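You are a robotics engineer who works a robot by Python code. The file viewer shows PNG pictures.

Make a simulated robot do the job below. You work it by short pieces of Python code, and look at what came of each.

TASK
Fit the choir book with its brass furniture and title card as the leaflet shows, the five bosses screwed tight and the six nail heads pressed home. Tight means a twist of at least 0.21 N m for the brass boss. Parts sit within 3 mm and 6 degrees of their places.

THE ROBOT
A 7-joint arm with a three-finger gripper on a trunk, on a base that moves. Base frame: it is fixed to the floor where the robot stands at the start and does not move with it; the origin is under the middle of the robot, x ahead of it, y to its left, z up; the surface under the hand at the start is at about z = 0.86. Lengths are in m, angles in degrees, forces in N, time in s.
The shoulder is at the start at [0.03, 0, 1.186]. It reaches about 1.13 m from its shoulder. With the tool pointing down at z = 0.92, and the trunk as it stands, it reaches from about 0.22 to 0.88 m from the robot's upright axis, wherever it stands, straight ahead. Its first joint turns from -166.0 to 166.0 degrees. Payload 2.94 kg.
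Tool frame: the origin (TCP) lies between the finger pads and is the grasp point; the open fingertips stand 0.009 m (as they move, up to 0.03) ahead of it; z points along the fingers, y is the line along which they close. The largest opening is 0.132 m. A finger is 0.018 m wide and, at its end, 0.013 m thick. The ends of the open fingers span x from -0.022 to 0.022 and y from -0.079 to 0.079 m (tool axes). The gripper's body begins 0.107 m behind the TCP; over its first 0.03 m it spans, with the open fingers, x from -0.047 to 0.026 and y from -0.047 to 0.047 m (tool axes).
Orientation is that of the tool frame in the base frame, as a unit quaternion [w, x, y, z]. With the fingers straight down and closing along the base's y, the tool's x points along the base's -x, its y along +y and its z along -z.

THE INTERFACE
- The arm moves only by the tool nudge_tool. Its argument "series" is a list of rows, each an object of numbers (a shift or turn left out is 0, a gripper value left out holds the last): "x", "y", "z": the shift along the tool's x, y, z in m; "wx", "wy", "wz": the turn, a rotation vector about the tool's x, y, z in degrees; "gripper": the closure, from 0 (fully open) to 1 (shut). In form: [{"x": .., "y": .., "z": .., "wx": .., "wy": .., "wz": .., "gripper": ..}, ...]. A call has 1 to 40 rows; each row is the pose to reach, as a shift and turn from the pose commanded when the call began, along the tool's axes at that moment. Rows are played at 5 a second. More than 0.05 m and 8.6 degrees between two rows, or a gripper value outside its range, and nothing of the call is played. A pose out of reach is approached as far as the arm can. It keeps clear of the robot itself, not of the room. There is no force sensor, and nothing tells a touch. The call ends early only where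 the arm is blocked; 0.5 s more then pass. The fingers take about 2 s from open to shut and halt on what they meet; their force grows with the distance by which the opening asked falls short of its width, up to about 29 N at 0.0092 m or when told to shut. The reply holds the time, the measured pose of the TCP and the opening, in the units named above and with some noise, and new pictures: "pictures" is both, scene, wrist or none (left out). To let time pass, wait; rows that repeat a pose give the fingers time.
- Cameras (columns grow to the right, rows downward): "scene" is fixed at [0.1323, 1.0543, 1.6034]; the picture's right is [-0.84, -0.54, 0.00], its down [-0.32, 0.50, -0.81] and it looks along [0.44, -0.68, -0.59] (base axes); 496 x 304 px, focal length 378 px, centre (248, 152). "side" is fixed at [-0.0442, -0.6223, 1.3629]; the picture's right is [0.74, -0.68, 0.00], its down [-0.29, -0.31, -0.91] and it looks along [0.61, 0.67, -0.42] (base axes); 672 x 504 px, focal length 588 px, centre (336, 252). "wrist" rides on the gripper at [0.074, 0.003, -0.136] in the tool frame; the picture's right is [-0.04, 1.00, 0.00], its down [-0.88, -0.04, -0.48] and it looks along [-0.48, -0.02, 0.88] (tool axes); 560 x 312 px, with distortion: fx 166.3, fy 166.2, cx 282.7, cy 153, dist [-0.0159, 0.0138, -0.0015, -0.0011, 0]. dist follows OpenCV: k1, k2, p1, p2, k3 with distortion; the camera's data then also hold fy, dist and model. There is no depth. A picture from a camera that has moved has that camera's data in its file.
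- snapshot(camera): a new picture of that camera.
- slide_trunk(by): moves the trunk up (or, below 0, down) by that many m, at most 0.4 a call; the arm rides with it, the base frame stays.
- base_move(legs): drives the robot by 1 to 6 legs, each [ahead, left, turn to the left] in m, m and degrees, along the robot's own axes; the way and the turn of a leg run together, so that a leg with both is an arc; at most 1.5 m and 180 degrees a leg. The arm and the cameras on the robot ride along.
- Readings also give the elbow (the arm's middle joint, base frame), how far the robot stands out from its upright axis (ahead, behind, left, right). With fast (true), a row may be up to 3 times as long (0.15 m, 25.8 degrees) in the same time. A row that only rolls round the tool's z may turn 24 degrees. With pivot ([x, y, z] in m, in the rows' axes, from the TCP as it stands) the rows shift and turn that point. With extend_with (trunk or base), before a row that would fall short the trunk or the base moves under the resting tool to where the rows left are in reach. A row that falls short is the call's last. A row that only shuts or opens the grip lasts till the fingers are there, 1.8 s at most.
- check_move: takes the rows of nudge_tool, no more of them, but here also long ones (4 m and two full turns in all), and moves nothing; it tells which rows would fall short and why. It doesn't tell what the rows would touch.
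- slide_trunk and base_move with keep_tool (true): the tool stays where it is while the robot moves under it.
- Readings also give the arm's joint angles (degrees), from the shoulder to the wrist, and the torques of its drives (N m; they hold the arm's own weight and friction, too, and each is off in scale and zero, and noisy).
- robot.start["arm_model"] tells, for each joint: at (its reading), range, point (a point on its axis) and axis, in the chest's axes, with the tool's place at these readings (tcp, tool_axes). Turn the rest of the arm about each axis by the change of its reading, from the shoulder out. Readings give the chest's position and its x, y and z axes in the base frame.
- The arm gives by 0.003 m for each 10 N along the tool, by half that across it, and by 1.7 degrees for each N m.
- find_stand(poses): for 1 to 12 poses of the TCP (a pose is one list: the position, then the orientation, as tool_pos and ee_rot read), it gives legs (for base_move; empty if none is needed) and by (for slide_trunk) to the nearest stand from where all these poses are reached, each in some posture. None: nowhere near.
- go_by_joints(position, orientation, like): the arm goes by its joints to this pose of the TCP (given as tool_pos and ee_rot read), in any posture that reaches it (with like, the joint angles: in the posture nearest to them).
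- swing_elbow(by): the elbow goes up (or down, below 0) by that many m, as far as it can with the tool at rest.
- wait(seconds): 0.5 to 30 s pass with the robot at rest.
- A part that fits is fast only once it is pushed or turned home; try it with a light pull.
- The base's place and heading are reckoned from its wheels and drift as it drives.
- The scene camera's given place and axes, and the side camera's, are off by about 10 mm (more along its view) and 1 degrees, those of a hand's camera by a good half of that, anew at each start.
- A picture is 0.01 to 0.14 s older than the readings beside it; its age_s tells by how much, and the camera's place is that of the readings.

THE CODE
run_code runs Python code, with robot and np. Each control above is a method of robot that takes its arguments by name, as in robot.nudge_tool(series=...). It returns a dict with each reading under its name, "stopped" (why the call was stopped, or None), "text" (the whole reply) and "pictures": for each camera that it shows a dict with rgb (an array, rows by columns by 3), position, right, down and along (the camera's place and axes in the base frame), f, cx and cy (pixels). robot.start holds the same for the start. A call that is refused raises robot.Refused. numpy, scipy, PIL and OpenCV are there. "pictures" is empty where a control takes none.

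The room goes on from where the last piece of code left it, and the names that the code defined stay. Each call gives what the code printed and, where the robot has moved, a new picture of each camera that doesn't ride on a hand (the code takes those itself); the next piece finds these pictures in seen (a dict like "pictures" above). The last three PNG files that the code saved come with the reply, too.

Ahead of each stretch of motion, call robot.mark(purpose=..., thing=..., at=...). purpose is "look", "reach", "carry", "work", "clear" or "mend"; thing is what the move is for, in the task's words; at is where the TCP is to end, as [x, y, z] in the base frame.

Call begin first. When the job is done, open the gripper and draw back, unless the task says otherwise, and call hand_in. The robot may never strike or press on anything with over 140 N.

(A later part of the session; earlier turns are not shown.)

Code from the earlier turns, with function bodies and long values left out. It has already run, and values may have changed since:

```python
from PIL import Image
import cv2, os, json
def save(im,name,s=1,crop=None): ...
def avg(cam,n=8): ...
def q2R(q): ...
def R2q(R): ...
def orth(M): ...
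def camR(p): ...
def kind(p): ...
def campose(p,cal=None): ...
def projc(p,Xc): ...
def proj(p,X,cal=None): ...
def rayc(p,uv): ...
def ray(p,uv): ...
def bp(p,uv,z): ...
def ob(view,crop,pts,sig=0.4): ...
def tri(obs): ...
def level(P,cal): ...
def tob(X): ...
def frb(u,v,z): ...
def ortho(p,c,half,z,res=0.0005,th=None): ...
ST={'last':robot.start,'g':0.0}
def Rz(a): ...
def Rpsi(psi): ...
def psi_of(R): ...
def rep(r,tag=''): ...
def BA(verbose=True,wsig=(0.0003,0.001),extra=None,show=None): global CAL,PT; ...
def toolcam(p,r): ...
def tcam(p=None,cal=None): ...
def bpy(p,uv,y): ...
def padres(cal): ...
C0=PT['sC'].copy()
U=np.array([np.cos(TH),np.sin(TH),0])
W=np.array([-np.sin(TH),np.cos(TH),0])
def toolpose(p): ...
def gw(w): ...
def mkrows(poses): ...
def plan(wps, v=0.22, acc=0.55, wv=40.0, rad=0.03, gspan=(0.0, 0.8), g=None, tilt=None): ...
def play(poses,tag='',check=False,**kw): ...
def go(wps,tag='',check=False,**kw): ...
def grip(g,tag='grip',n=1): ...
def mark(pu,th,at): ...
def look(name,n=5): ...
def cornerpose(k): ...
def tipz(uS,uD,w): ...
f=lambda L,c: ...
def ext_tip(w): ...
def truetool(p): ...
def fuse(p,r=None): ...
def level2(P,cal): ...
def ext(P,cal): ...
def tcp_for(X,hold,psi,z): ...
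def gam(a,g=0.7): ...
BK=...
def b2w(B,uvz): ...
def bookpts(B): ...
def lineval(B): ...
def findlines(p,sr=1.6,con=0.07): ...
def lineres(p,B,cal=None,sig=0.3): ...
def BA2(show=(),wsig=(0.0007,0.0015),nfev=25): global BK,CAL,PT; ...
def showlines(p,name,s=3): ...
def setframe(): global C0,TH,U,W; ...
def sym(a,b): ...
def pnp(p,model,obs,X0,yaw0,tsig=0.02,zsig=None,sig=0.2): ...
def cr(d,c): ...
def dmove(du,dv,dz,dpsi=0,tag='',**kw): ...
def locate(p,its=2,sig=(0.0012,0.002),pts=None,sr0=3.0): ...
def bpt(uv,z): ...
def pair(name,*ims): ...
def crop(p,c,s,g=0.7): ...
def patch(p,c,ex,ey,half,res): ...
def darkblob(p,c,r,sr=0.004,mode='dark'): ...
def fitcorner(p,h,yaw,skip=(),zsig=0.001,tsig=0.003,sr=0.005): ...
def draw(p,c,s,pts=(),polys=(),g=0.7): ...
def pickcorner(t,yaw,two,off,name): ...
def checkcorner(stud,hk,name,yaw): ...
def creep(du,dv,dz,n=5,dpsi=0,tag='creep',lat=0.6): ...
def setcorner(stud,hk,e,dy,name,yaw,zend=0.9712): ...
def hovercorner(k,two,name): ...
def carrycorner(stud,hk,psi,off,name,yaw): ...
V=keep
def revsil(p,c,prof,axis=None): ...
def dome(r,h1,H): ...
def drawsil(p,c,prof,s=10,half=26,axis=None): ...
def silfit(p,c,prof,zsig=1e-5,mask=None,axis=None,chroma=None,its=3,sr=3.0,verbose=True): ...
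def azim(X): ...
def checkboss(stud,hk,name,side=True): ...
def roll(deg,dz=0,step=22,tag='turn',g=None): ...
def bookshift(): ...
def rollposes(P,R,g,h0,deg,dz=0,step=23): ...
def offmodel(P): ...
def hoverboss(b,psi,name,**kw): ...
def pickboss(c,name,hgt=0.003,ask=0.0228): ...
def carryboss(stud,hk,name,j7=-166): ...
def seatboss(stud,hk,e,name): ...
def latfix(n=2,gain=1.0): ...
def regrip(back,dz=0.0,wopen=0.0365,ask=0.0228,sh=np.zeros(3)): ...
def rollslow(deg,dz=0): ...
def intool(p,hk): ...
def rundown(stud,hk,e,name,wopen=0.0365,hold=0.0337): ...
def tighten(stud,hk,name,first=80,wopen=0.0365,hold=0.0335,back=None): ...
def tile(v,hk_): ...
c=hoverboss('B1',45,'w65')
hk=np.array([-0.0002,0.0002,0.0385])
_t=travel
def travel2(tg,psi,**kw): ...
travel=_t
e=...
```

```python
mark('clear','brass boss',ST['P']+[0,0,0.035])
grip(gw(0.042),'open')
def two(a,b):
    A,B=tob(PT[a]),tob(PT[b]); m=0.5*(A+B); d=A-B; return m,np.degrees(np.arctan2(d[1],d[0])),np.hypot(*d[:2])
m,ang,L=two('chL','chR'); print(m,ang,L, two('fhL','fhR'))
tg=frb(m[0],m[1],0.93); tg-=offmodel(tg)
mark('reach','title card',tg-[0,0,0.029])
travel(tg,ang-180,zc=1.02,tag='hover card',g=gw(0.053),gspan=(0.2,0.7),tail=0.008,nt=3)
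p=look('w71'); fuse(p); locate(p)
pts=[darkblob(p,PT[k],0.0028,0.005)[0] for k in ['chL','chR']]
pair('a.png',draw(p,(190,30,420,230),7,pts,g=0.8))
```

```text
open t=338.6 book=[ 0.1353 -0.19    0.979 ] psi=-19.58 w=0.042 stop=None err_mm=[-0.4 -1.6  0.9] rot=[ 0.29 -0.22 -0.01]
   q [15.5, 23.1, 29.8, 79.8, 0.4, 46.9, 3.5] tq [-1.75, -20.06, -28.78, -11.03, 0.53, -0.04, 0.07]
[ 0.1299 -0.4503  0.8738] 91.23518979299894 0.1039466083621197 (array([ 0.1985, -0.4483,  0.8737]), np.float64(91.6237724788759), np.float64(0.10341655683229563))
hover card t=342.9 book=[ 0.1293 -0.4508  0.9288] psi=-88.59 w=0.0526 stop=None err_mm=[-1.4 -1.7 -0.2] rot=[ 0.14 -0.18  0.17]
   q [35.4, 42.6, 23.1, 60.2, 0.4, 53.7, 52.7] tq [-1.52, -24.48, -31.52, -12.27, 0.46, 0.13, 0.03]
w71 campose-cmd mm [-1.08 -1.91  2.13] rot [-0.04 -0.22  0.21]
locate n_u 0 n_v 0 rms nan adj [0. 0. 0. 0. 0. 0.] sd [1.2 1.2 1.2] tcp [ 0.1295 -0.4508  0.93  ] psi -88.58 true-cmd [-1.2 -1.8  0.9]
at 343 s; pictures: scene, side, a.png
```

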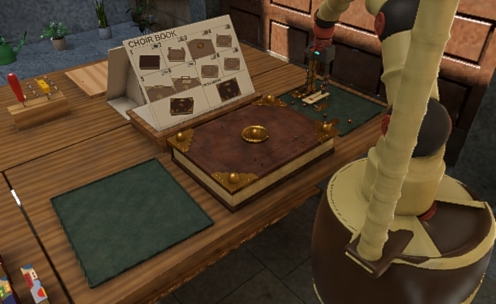

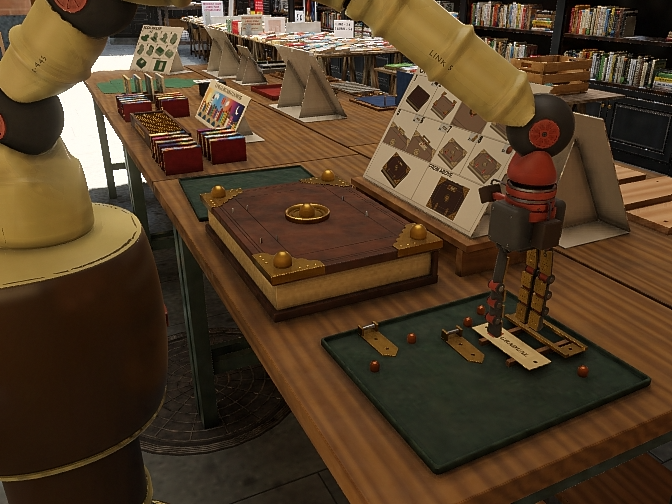

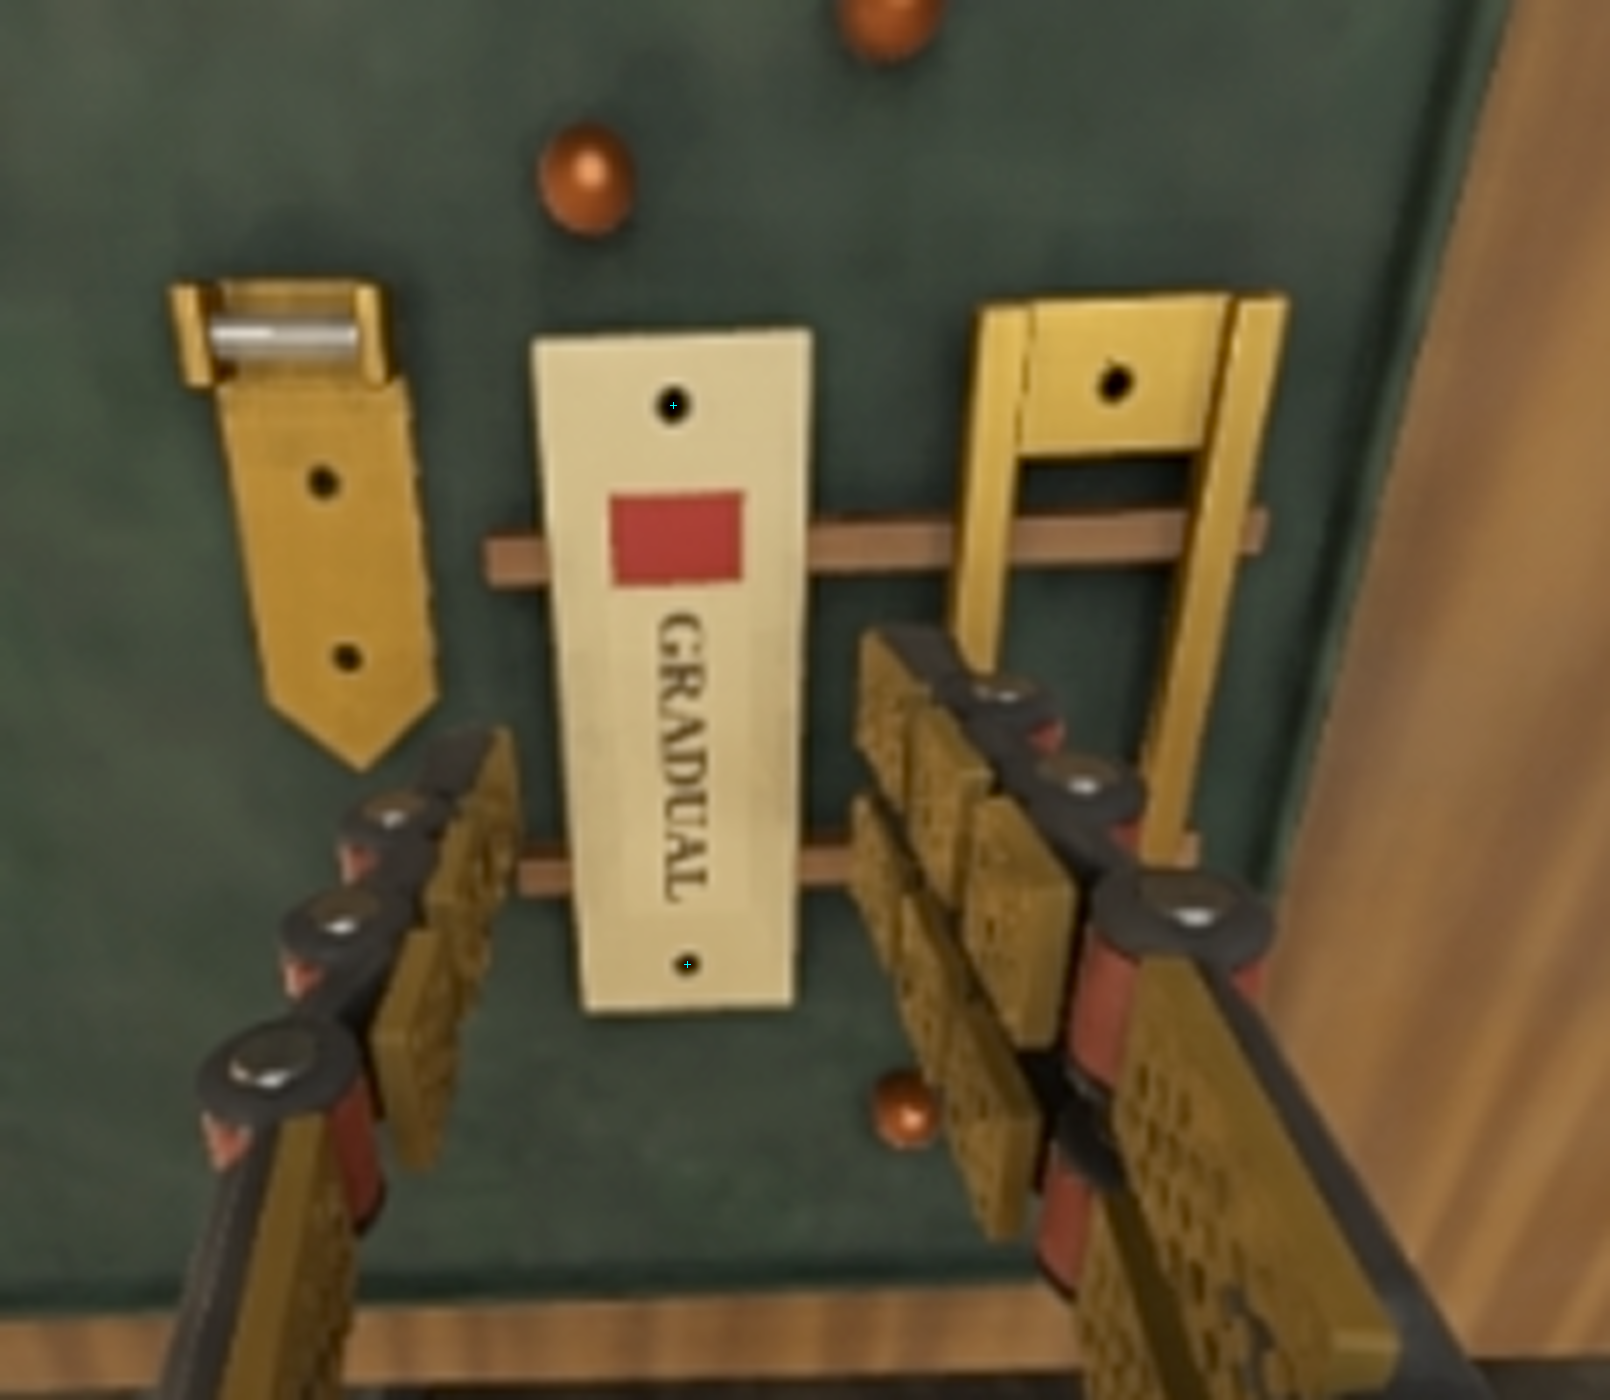

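```python
XL,XR=[bp(p,uv,0.8737) for uv in pts]; print(tob(XL),tob(XR),np.linalg.norm(XL-XR))
cs=cr(dict(cNL=(530,339),cFL=(813,327),cFR=(794,1005),cNR=(584,1013)),(190,30,7))
for k,uv in cs.items(): print(k,tob(bp(p,uv,0.8737)))
def pintile(v,n,half=9,s=20,r=0.002):
    p=V[v]; X=PT[n].copy(); X[2]=BK['z']; m=proj(p,PT[n]).round().astype(int); c_=(m[0]-half,m[1]-half,m[0]+half,m[1]+half)
    if c_[0]<0 or c_[1]<0 or c_[2]>560 or c_[3]>312: return np.zeros((2*half*s,2*half*s,3),np.uint8)
    a=crop(p,c_,s,0.6).copy(); hull=revsil(p,X,dome(r,BK['hp']-r,BK['hp']))
    cv2.polylines(a,[np.int32(((hull-c_[:2])*s-0.5)*16)],True,(0,255,255),1,cv2.LINE_AA,4); return a
rows=[np.hstack([pintile(v,n,10,15) for v in ['w55','w56b','w57_2','w61','w67','w26']]) for n in ['pCL','pCR']]
Image.fromarray(np.vstack(rows)).save('a.png')
```

```text
[ 0.1289 -0.4001  0.8737] [ 0.1308 -0.5038  0.8737] 0.10375360227279433
cNL [ 0.1073 -0.3902  0.8737]
cFL [ 0.1501 -0.3893  0.8737]
cFR [ 0.1523 -0.5141  0.8737]
cNR [ 0.1099 -0.5149  0.8737]
at 343 s; pictures: a.png
```

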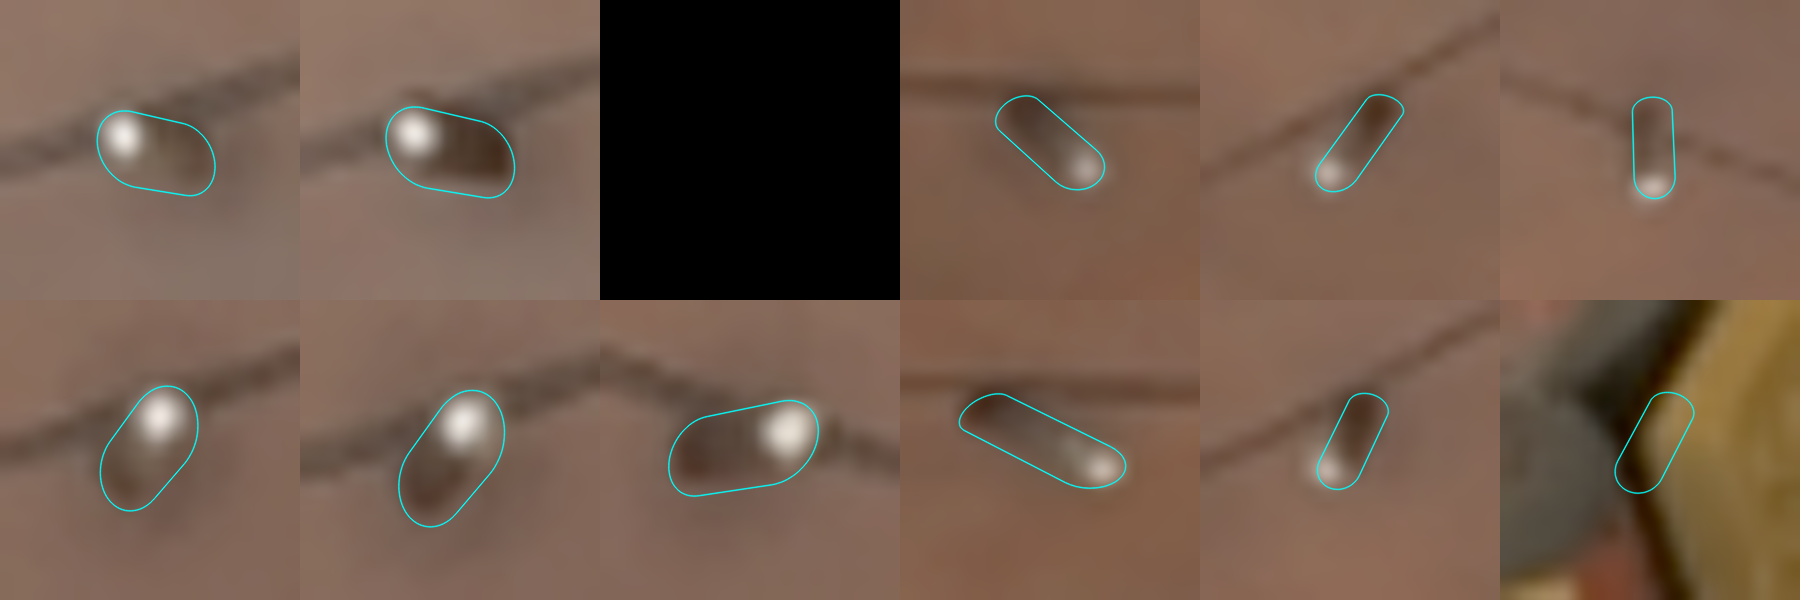

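```python
BK['cu']=0.10435; PT.update(bookpts(BK))
def fit2(p,Xa,Xb,L,r=0.0025,sr=0.004,zs=None):
    ua,sa=darkblob(p,Xa,r,sr); ub,sb=darkblob(p,Xb,r,sr); t=campose(p)[1]
    A,B=bp(p,ua,Xa[2]),bp(p,ub,Xa[2]); k=L/np.linalg.norm(A-B); zL=t[2]+(Xa[2]-t[2])*k
    z=zL if zs is None else (1-zs)*zL+zs*Xa[2]
    A,B=bp(p,ua,z),bp(p,ub,z); p['o']={'a':ua,'b':ub}; d=tob(A)-tob(B)
    print('holes',tob(A),tob(B),'z by spacing',round(zL,4),'ang',round(np.degrees(np.arctan2(d[1],d[0])),2),'score',round(sa,2),round(sb,2))
    return A,B,np.degrees(np.arctan2(d[1],d[0]))
LC=0.1042
A,B,ang=fit2(p,XL,XR,LC)
tg=0.5*(A+B); tg[2]+=0.0312-0.004
off=0.5*(offmodel(tg)+truetool(p)[0]-p['cmdP'])
go([(tg-off,ang-180)],'down',v=0.06,acc=0.15)
p=look('w72'); fuse(p); A,B,ang=fit2(p,A,B,LC); P,R=truetool(p); print('in tool',R.T@(A-P)*1000,R.T@(B-P)*1000)
S=avg('side',4)
pair('a.png',draw(p,(220,55,370,210),5,p['o'].values(),g=0.8),crop(S,(460,300,570,385),8))
```

```text
holes [ 0.1289 -0.4002  0.8728] [ 0.1308 -0.5044  0.8728] z by spacing 0.8728 ang 91.06 score 1.68 1.07
down t=344.3 book=[ 0.1311 -0.4507  0.8992] psi=-88.91 w=0.0526 stop=None err_mm=[ 0.6 -0.7  0.1] rot=[ 0.39 -0.14  0.03]
   q [35.5, 45.1, 23.6, 59.1, 0.4, 52.0, 53.1] tq [-1.94, -25.51, -31.14, -11.91, 0.37, -0.11, 0.14]
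w72 campose-cmd mm [-0.26 -1.51  1.77] rot [ 0.22 -0.16 -0.07]
holes [ 0.1293 -0.3987  0.874 ] [ 0.1315 -0.5029  0.874 ] z by spacing 0.874 ang 91.21 score 1.87 1.28
in tool [52.3865 -0.5924 26.3625] [-51.8113  -0.2814  25.7522]
at 344 s; pictures: scene, side, a.png
```

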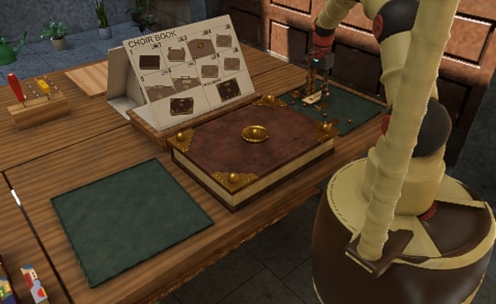

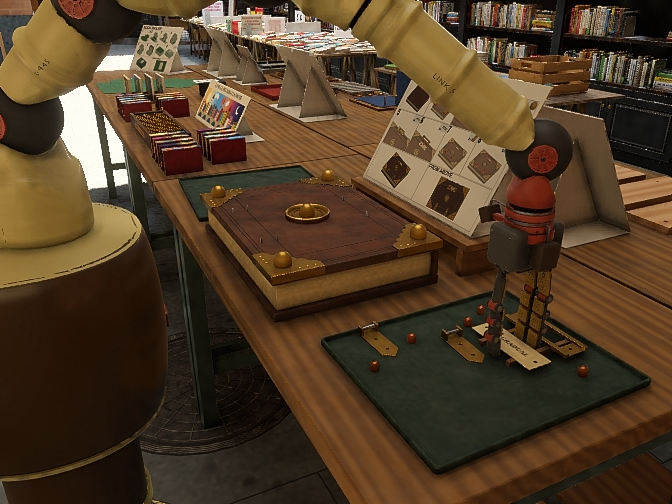

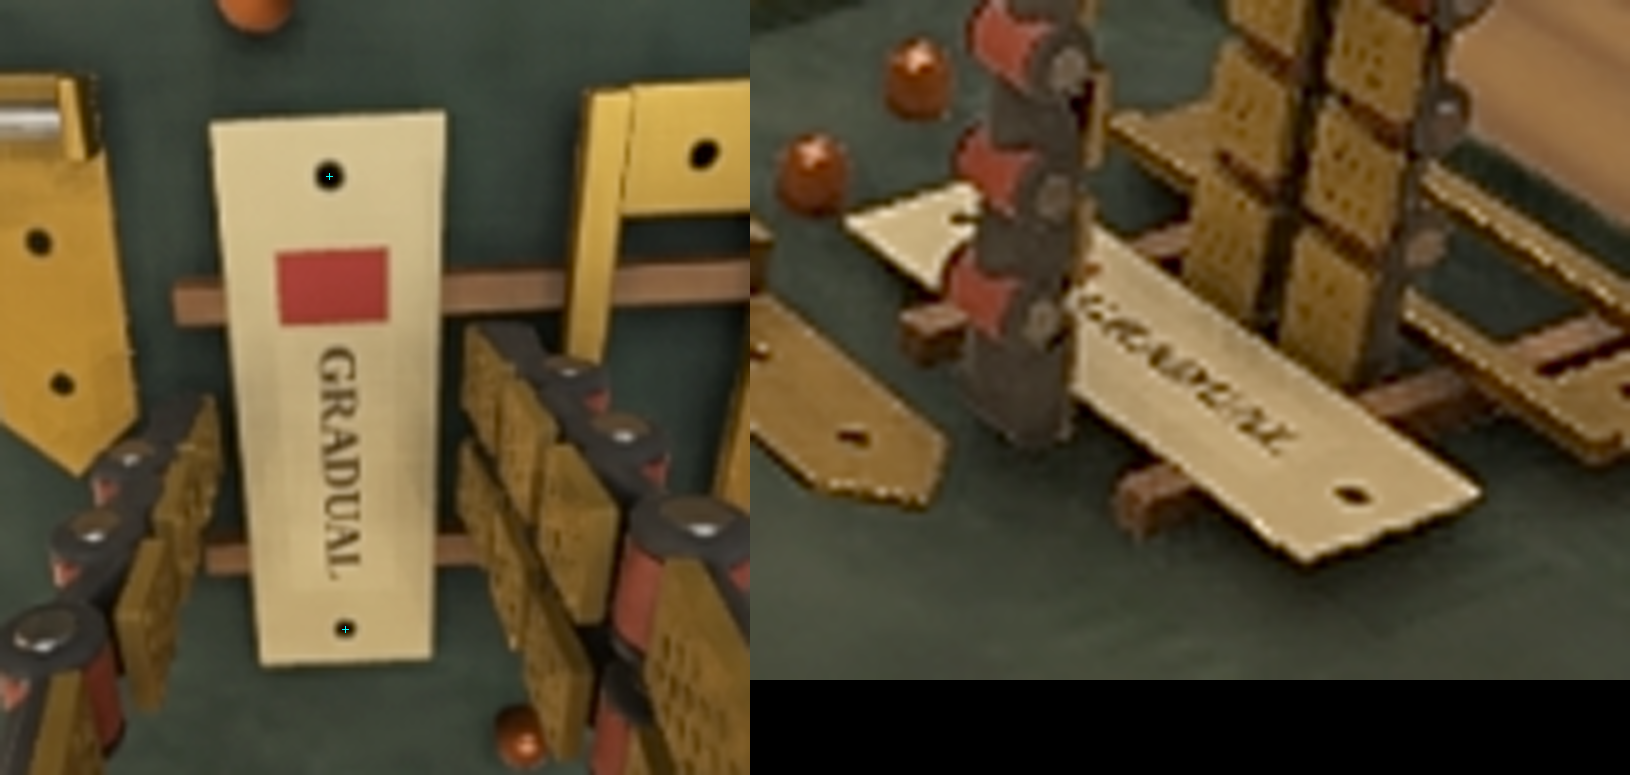

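```python
grip(gw(0.0388),'close')
p=look('w73'); fuse(p); A,B,ang=fit2(p,A,B,LC); P,R=truetool(p); HA,HB=R.T@(A-P),R.T@(B-P); print('in tool',HA*1000,HB*1000)
assert 0.040<ST['last']['grip_width']<0.045
def carry2(na,nb,HA,HB,thing,name,L,zc=1.022,gap=0.0045):
    d=tob(PT[na])-tob(PT[nb]); want=np.degrees(np.arctan2(d[1],d[0]))
    d0=tob(C0+Rpsi(0)@HA)-tob(C0+Rpsi(0)@HB); psi=(want-np.degrees(np.arctan2(d0[1],d0[0]))+180)%360-180
    hm=0.5*(HA+HB); tg=tcp_for(0.5*(PT[na]+PT[nb]),hm,psi,BK['z']+BK['hp']+gap+hm[2]); tg-=offmodel(tg)
    mark('carry',thing,tg-[0,0,0.01])
    travel(tg,psi,zc=zc,tag='carry',tail=0.012,nt=6,v=0.2,acc=0.35,rad=0.03)
    return check2(na,nb,HA,HB,name,L)
def check2(na,nb,HA,HB,name,L,c_=(230,55,360,205)):
    p=look(name); fuse(p); P,R=locate(p)
    A,B=P+R@HA,P+R@HB; ua,ub=darkblob(p,A,0.0025,0.002)[0],darkblob(p,B,0.0025,0.002)[0]
    print('hole px shift',np.round(ua-proj(p,A),2),np.round(ub-proj(p,B),2))
    ea,eb=tob(A)-tob(PT[na]),tob(B)-tob(PT[nb]); d=tob(A)-tob(B); d0=tob(PT[na])-tob(PT[nb])
    dy=(np.degrees(np.arctan2(d[1],d[0])-np.arctan2(d0[1],d0[0]))+180)%360-180
    e=0.5*(ea+eb); e[2]+=BK['hp']/2; print('a-pin',ea*1000,'b-pin',eb*1000,'mean (z over cover)',e*1000,'yaw err',round(dy,2))
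    top=np.array([0,0,BK['hp']/2-0.001]); S=avg('side',3); m=proj(S,0.5*(A+B)).round().astype(int)
    ts=[]
    for X,n in ((A,na),(B,nb)):
        q=proj(p,X).round().astype(int); ts.append(draw(p,(q[0]-10,q[1]-10,q[0]+10,q[1]+10),15,[proj(p,PT[n]+top)],g=0.6))
    pair('a.png',crop(p,c_,4,0.8),np.vstack(ts),crop(S,(m[0]-40,m[1]-35,m[0]+40,m[1]+25),10)); return e,dy
e,dy=carry2('pCL','pCR',HA,HB,'title card','w74',LC)
```

```text
close t=345.0 book=[ 0.1307 -0.4503  0.8991] psi=-88.91 w=0.0417 stop=None err_mm=[ 0.3 -0.2  0. ] rot=[ 0.39 -0.14  0.03]
   q [35.5, 45.1, 23.6, 59.1, 0.4, 52.1, 53.1] tq [-1.67, -25.61, -31.62, -12.32, 0.45, 0.09, 0.02]
w73 campose-cmd mm [-0.56 -1.04  1.7 ] rot [ 0.29 -0.12 -0.06]
holes [ 0.1295 -0.3991  0.8736] [ 0.1316 -0.5033  0.8736] z by spacing 0.8736 ang 91.18 score 1.8 1.28
in tool [51.6161  0.0239 26.7095] [-52.5815   0.2759  26.0492]
carry t=351.0 book=[ 0.103  -0.0014  0.9835] psi=-90.06 w=0.0417 stop=None err_mm=[-3.1 -2.6  0. ] rot=[0.09 0.07 0.08]
   q [-2.1, 15.7, 32.6, 88.0, 0.3, 43.4, 91.8] tq [-1.55, -17.36, -27.48, -10.98, 0.24, -0.05, 0.15]
w74 campose-cmd mm [-2.77 -3.93  1.04] rot [ 0.13 -0.06 -0.05]
locate n_u 244 n_v 19 rms 0.12 adj [ 1.   1.5  0.7  1.6  0.7 -0.5] sd [0.13 0.32 0.12] tcp [ 0.1037 -0.0001  0.9846] psi -90.15 true-cmd [-2.1 -1.5  1.2]
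hole px shift [-0.16  0.09] [-0.12 -0.03]
a-pin [-0.573  -0.625   9.3883] b-pin [-0.5952 -0.3698  9.7193] mean (z over cover) [-0.5841 -0.4974 14.7709] yaw err -0.01
at 351 s; pictures: scene, side, a.png
```

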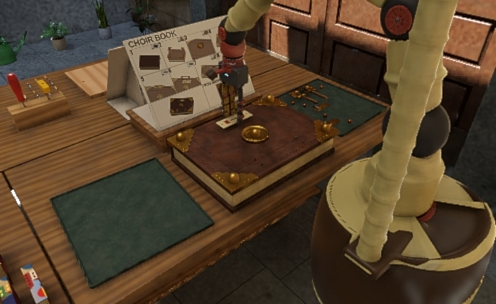

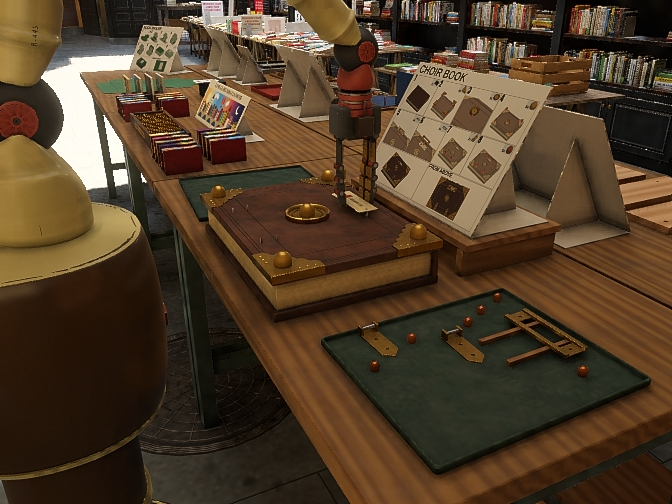

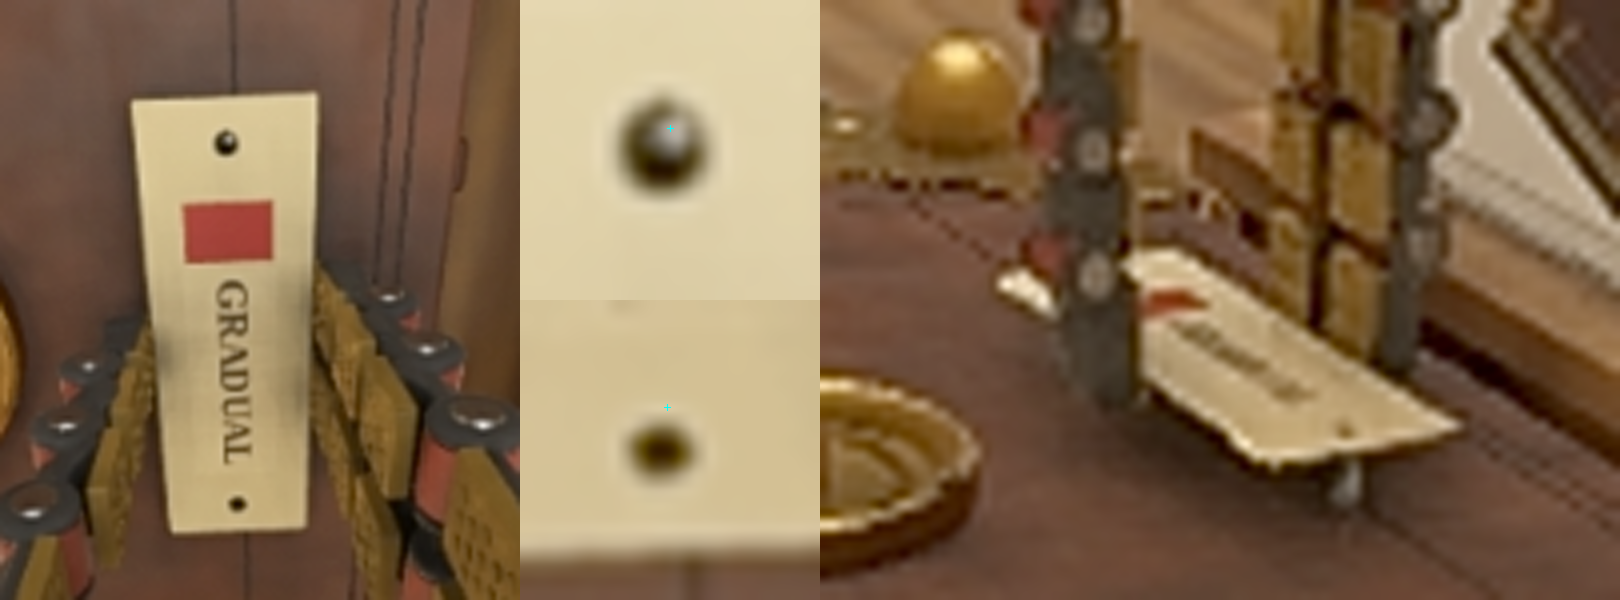

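```python
creep(-e[0]*0.85,-e[1]*0.85,-0.0092,6,-dy*0.8,lat=0.3)
e,dy=check2('pCL','pCR',HA,HB,'w75',LC)
```

```text
creep t=352.5 book=[0.1048 0.0003 0.9764] psi=-90.06 w=0.0417 stop=None err_mm=[-1.5 -1.8  2.1] rot=[0.18 0.14 0.07]
   q [-2.3, 16.4, 32.9, 87.7, 0.3, 42.7, 92.0] tq [-1.79, -18.46, -28.06, -10.48, 0.51, -0.12, 0.17]
w75 campose-cmd mm [-1.47 -1.89  2.62] rot [ 0.23 -0.06  0.03]
locate n_u 244 n_v 17 rms 0.1 adj [ 0.3  0.5 -0.8  0.   0.8 -1.3] sd [0.12 0.3  0.11] tcp [0.1048 0.0008 0.9758] psi -90.15 true-cmd [-1.4 -1.3  1.5]
hole px shift [ 0.11 -0.47] [-0.04 -0.08]
a-pin [0.521  0.2636 0.5569] b-pin [0.4926 0.5188 0.9013] mean (z over cover) [0.5068 0.3912 5.9462] yaw err -0.02
at 353 s; pictures: scene, side, a.png
```

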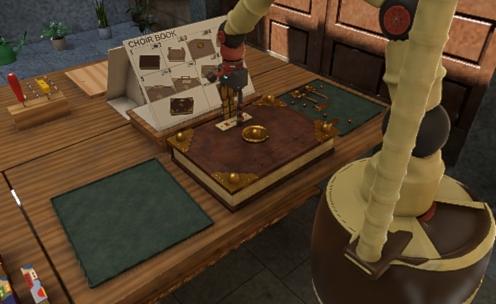

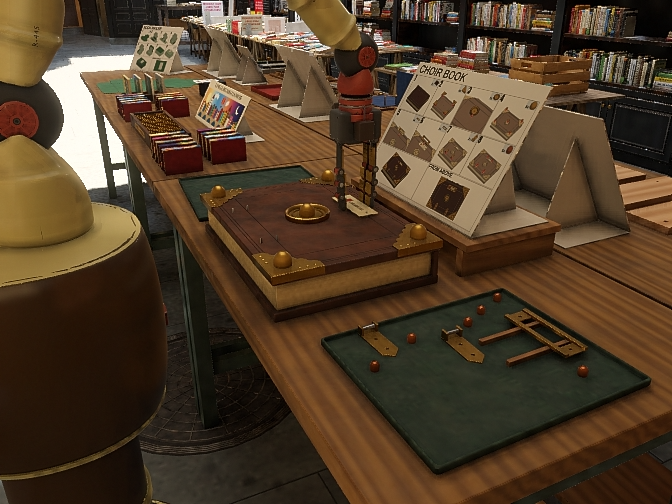

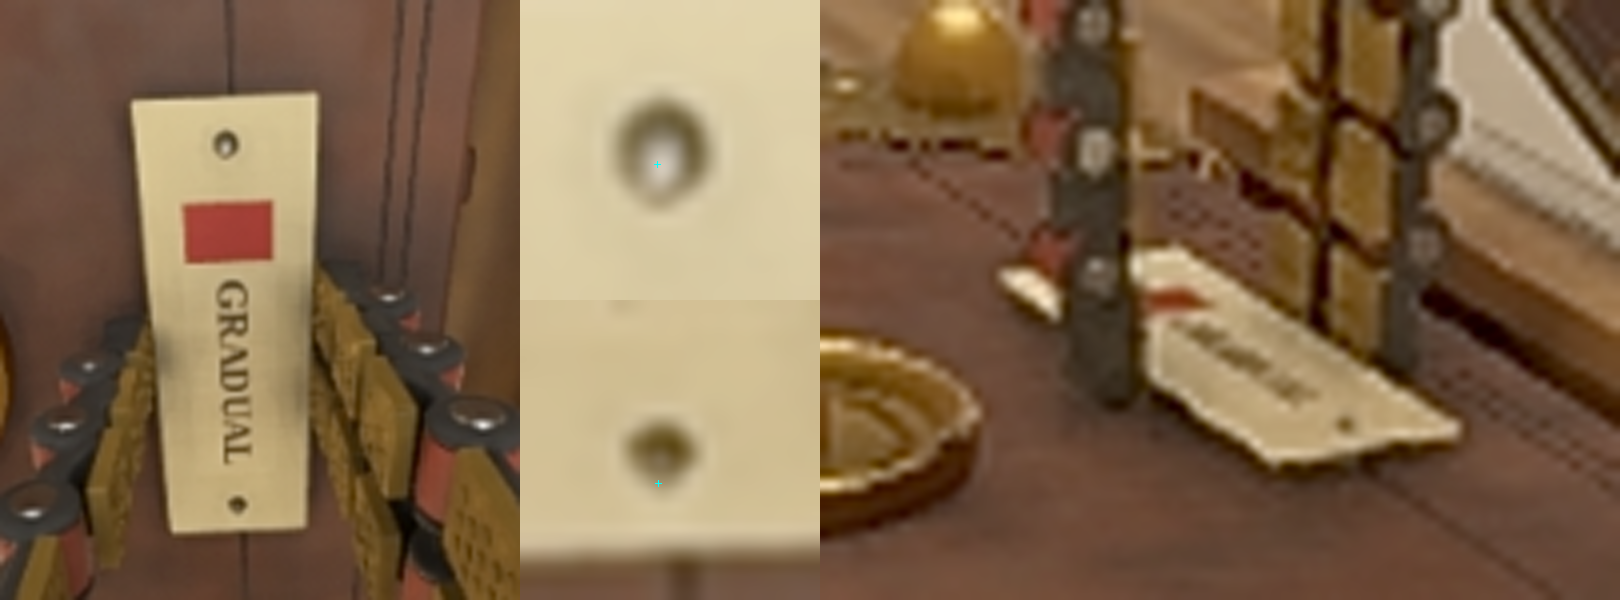

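```python
mark('clear','title card',ST['P'])
grip(gw(0.053),'release')
p=look('w76')
pair('a.png',crop(p,(200,40,390,220),4,0.8))
```

```text
release t=353.3 book=[0.1045 0.0006 0.9759] psi=-90.06 w=0.0534 stop=None err_mm=[-1.7 -1.4  1.6] rot=[0.18 0.14 0.07]
   q [-2.3, 16.5, 33.0, 87.7, 0.2, 42.7, 92.1] tq [-1.58, -17.8, -28.63, -10.9, 0.49, -0.03, 0.1]
w76 campose-cmd mm [-1.38 -0.7   2.19] rot [ 0.13  0.04 -0.02]
at 353 s; pictures: scene, side, a.png
```

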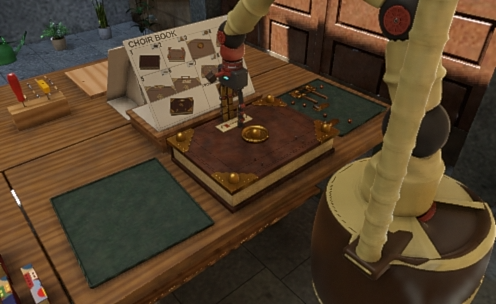

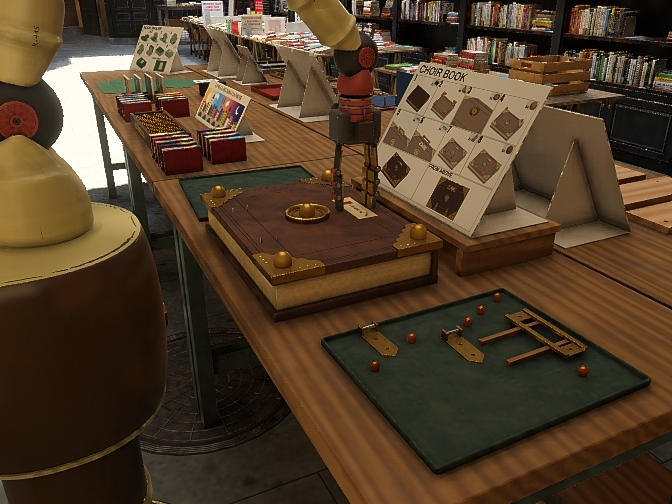

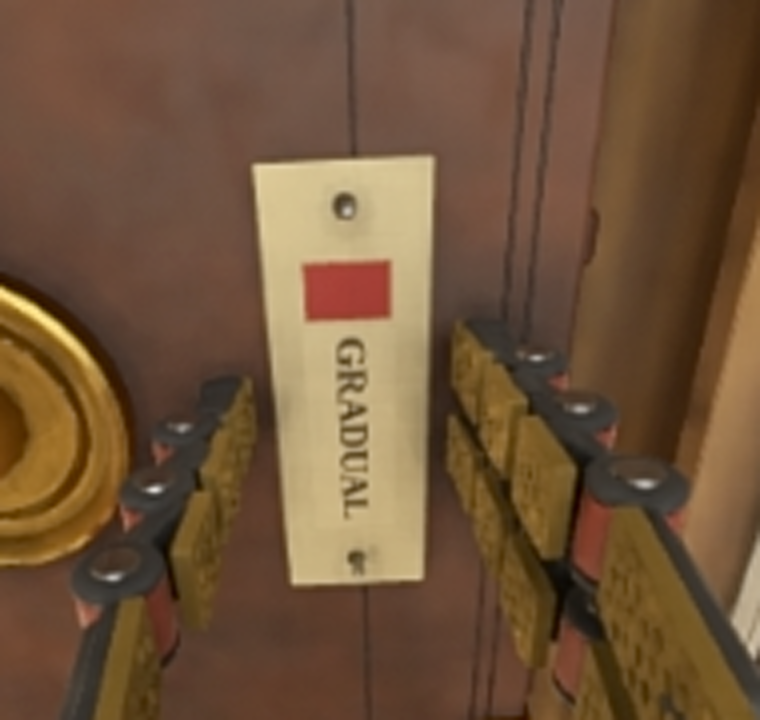

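```python
print([ (k, np.round(tob(V[k]['cmdP']),3)) for k in V if 'cmdP' in V[k]][-10:])
print([k for k in V if 'cmdP' not in V[k]])
S=avg('side',8)
Image.fromarray(crop(S,(330,280,620,400),5,0.7)).save('a.png')
Image.fromarray(crop(S,(375,55,560,230),6,0.9)).save('b.png')
ims=[]
for k in ('w71','w72'):
    im,_=ortho(V[k],0.5*(PT['fhL']+PT['fhR']),(0.05,0.09),0.8737,res=0.0002); ims.append(gam(im,0.7))
Image.fromarray(np.vstack(ims)).save('c.png')
```

```text
[('w69_1', array([ 0.135, -0.188,  0.985])), ('w69_2', array([ 0.135, -0.189,  0.98 ])), ('w69_3', array([ 0.135, -0.188,  0.979])), ('w70', array([ 0.135, -0.188,  0.978])), ('w71', array([ 0.13 , -0.449,  0.929])), ('w72', array([ 0.13 , -0.45 ,  0.899])), ('w73', array([ 0.13 , -0.45 ,  0.899])), ('w74', array([0.105, 0.002, 0.983])), ('w75', array([0.106, 0.002, 0.974])), ('w76', array([0.106, 0.002, 0.974]))]
['side0', 'scene0', 'w0', 'w1']
at 353 s; pictures: a.png, b.png, c.png
```

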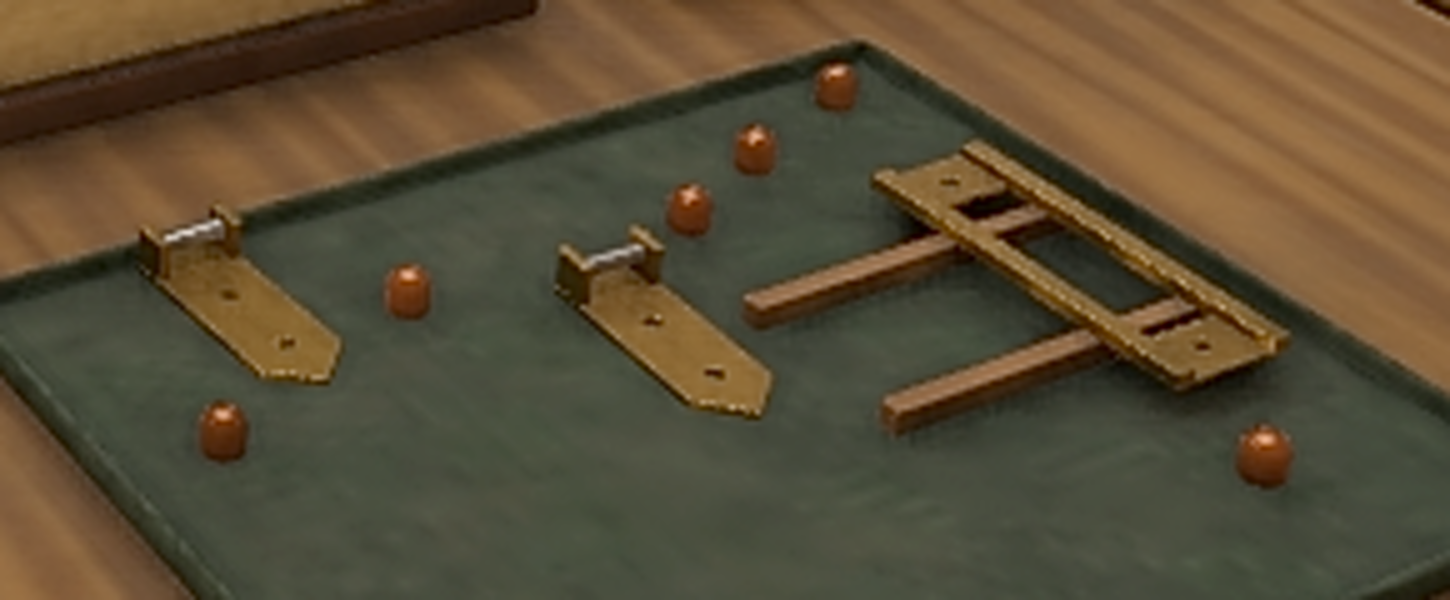

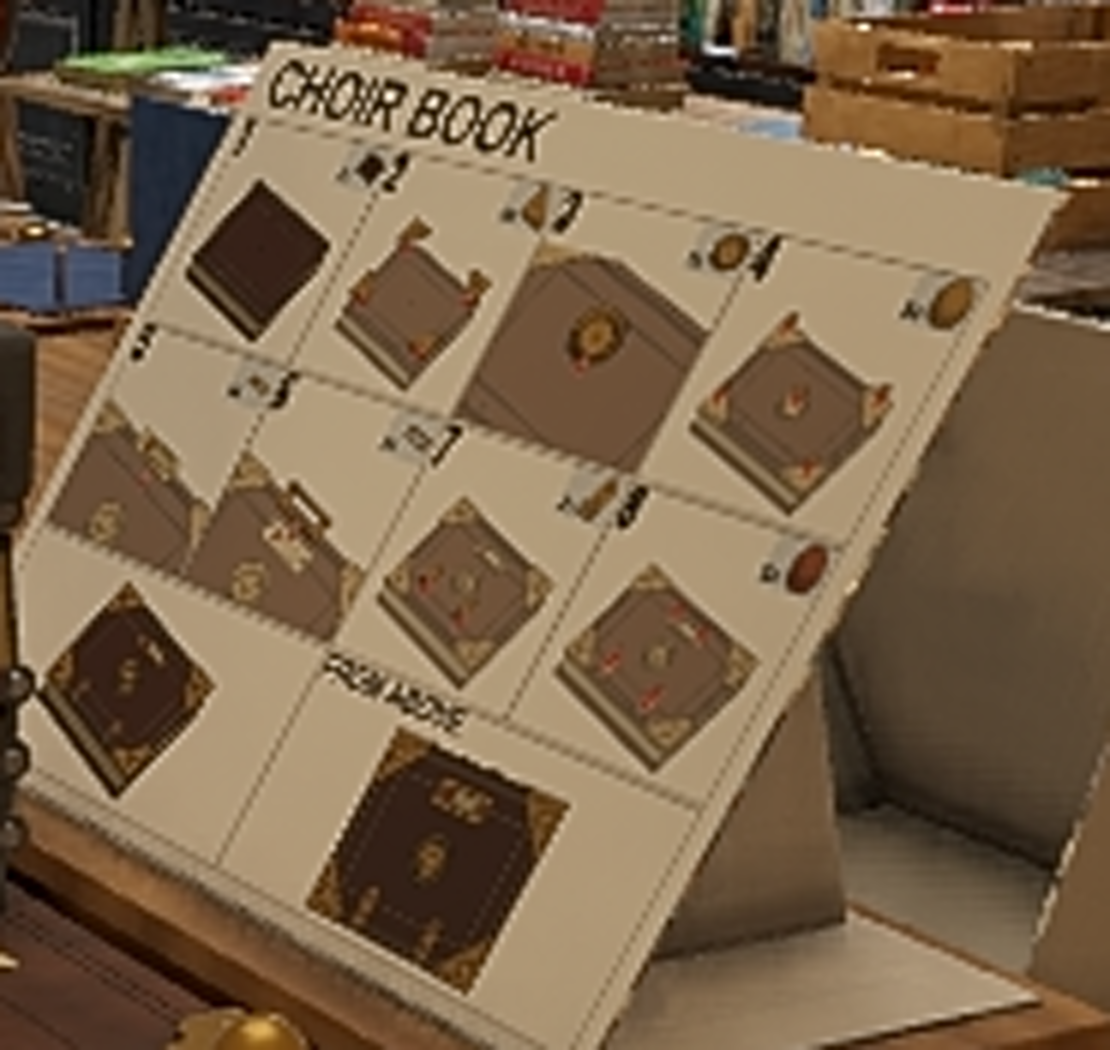

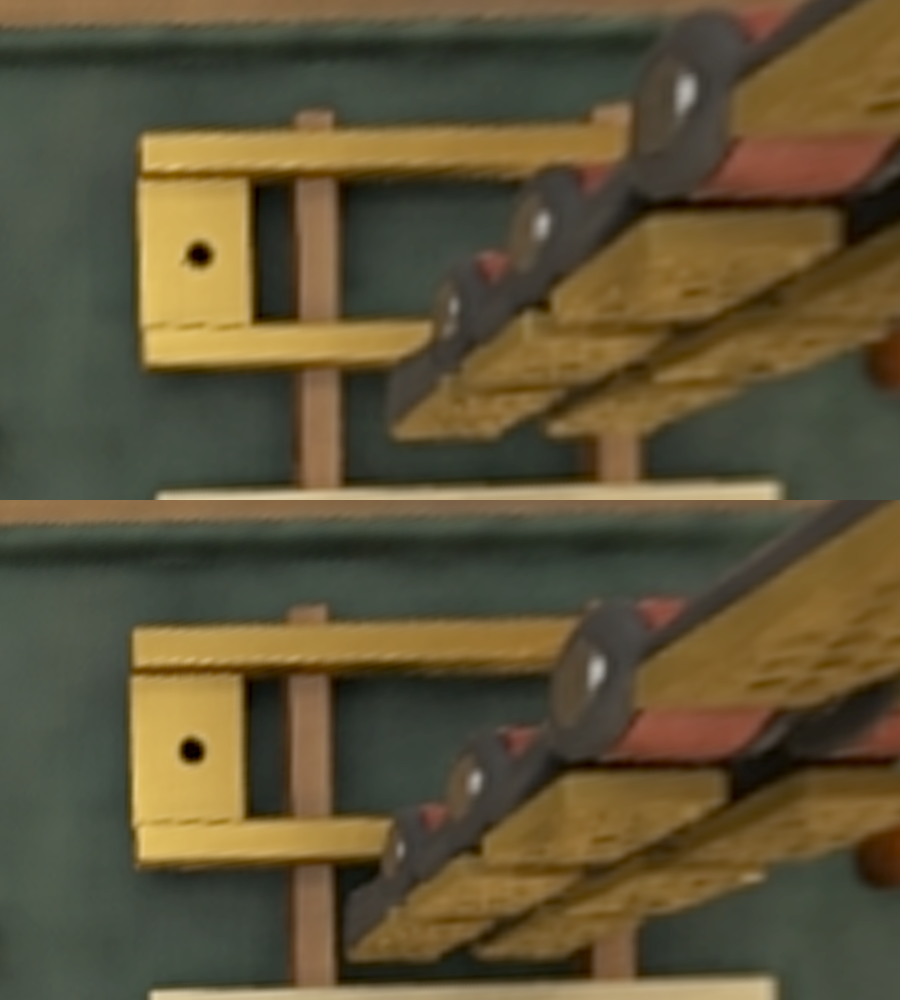

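```python
m,ang,L=two('fhL','fhR'); print(m,ang,L)
psi=ang-180
tg=tcp_for(0.5*(PT['fhL']+PT['fhR']),np.zeros(3),psi,0.93); tg-=offmodel(tg)
print(tob(tg),offmodel(tg))
mark('reach','brass frame',tg-[0,0,0.028])
travel(tg,psi,zc=1.02,tag='to frame',tail=0.012,nt=5,g=gw(0.058),gspan=(0.2,0.6),rad=0.035)
p=look('w77'); fuse(p)
A,B,ang=fit2(p,PT['fhL'],PT['fhR'],LC,zs=0.5)
P,R=truetool(p); print('true',tob(P),'true-cmd',(P-p['cmdP'])*1000,psi_of(R))
im,_=ortho(p,0.5*(A+B),(0.06,0.09),0.8737,res=0.0002)
pair('a.png',draw(p,(200,40,390,220),4,[p['o']['a'],p['o']['b']]),gam(im,0.7))
```

```text
[ 0.1985 -0.4483  0.8737] 91.6237724788759 0.10341655683229563
[ 0.1986 -0.4472  0.9288] [-0.0004 -0.0011  0.0012]
to frame t=358.5 book=[ 0.1972 -0.4503  0.93  ] psi=-88.59 w=0.0561 stop=None err_mm=[-2.2 -2.6  1.2] rot=[ 0.07 -0.09 -0.22]
   q [32.4, 53.0, 17.1, 48.4, 0.2, 61.0, 55.9] tq [-1.59, -26.08, -32.79, -13.02, 0.39, 0.17, 0.11]
w77 campose-cmd mm [-2.41 -1.28  1.11] rot [-0.07 -0.08 -0.05]
holes [ 0.1971 -0.398   0.8737] [ 0.1994 -0.5021  0.8737] z by spacing 0.8736 ang 91.27 score 1.6 0.86
true [ 0.1969 -0.4497  0.93  ] true-cmd [-2.3122 -1.9305  1.1356] -88.50756595708145
at 358 s; pictures: scene, side, a.png
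```

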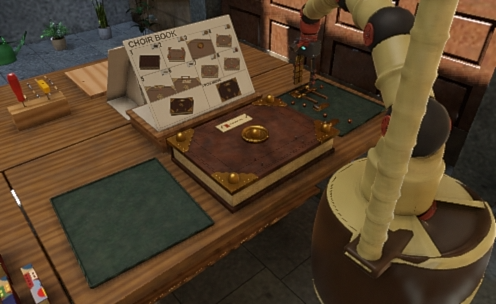

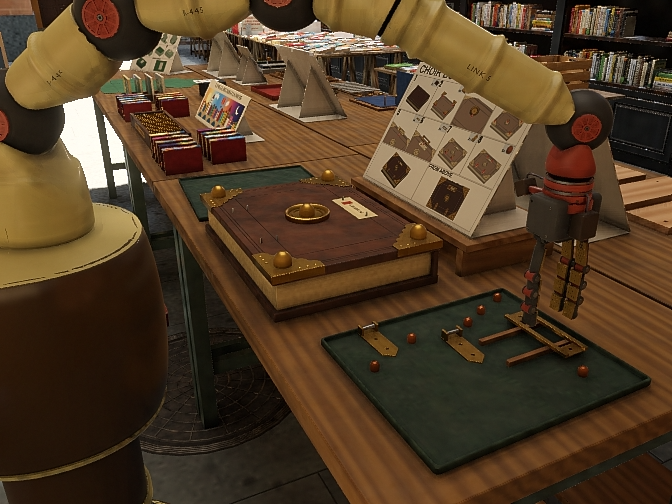

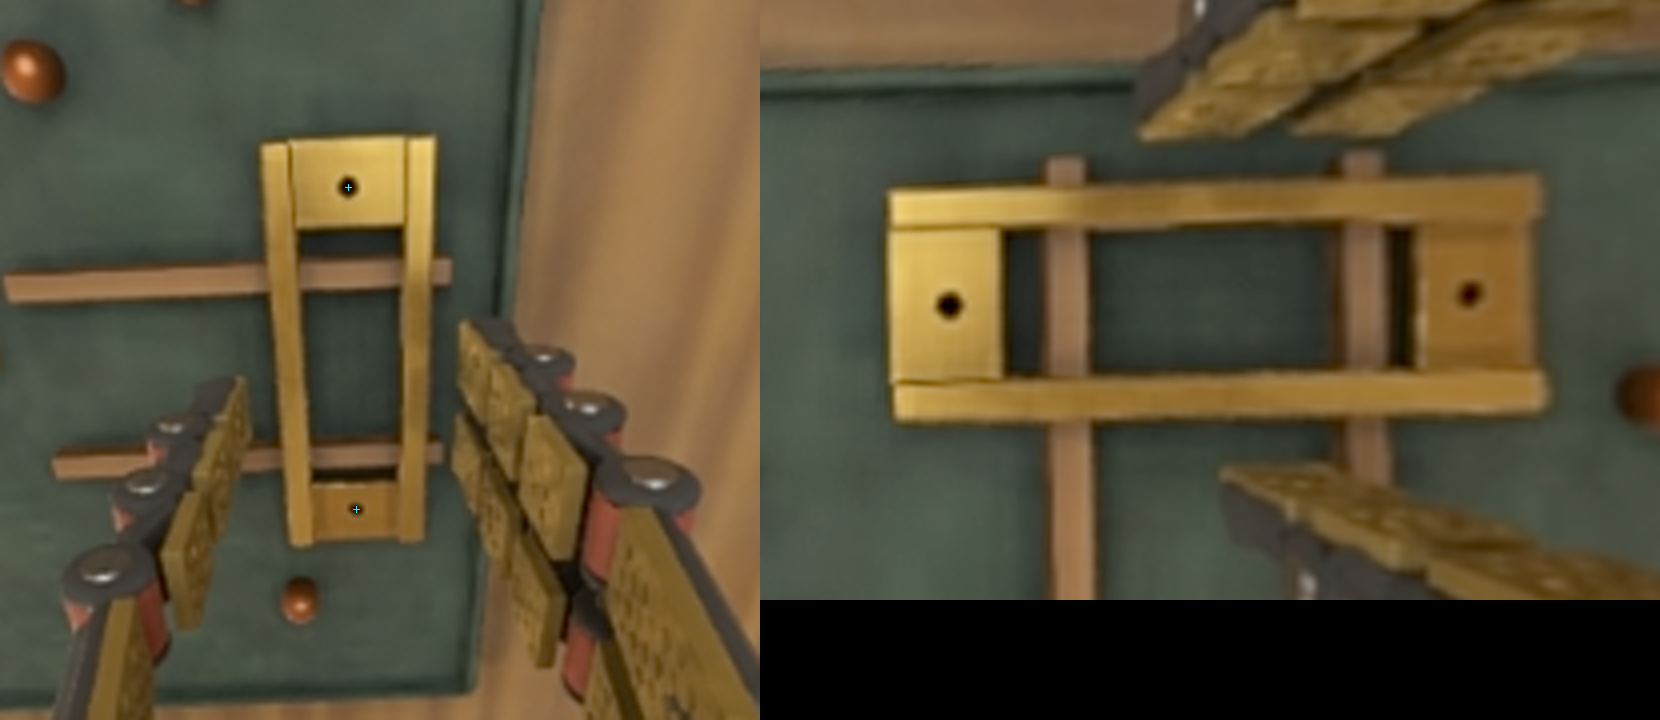

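```python
PT['fhL'],PT['fhR']=A,B
off=0.6*(P-p['cmdP'])+0.4*offmodel(ST['P'])
psi=ang-180+0.05
tg=tcp_for(0.5*(A+B),np.zeros(3),psi,0.9015)-off
d=tg-ST['P']; print(d@U,d@W,d[2],psi-ST['psi'])
creep(d@U,d@W,d[2],n=7,dpsi=psi-ST['psi'],lat=0.5,tag='down')
p=look('w78'); fuse(p)
A,B,ang=fit2(p,PT['fhL'],PT['fhR'],LC,zs=0.5)
P,R=truetool(p); print('true',tob(P),'true-cmd',(P-p['cmdP'])*1000,psi_of(R))
print('HA',R.T@(A-P),'HB',R.T@(B-P))
S=avg('side',3); m=proj(S,0.5*(A+B)).round().astype(int)
pair('a.png',draw(p,(200,40,390,220),4,[p['o']['a'],p['o']['b']]),crop(S,(m[0]-50,m[1]-45,m[0]+50,m[1]+35),9))
```

```text
0.0009195694858128544 -0.0006499519314407103 -0.02848398446557987 -0.3049232935814814
down t=360.2 book=[ 0.2002 -0.449   0.9016] psi=-88.50 w=0.0561 stop=None err_mm=[ 0.3 -1.3  1.2] rot=[ 0.14 -0.18  0.18]
   q [32.4, 55.3, 17.4, 47.4, 0.2, 59.5, 55.9] tq [-1.13, -27.13, -33.08, -12.99, 0.36, -0.03, 0.07]
w78 campose-cmd mm [-0.36 -1.8   2.53] rot [ 0.06 -0.08  0.11]
holes [ 0.1983 -0.3977  0.8736] [ 0.2003 -0.5018  0.8736] z by spacing 0.8735 ang 91.08 score 1.67 0.92
true [ 0.1999 -0.4493  0.9022] true-cmd [-0.03   -1.5411  1.8844] -88.53579319961018
HA [ 0.0516 -0.0004  0.0288] HB [-0.0525 -0.0011  0.0286]
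at 360 s; pictures: scene, side, a.png
```

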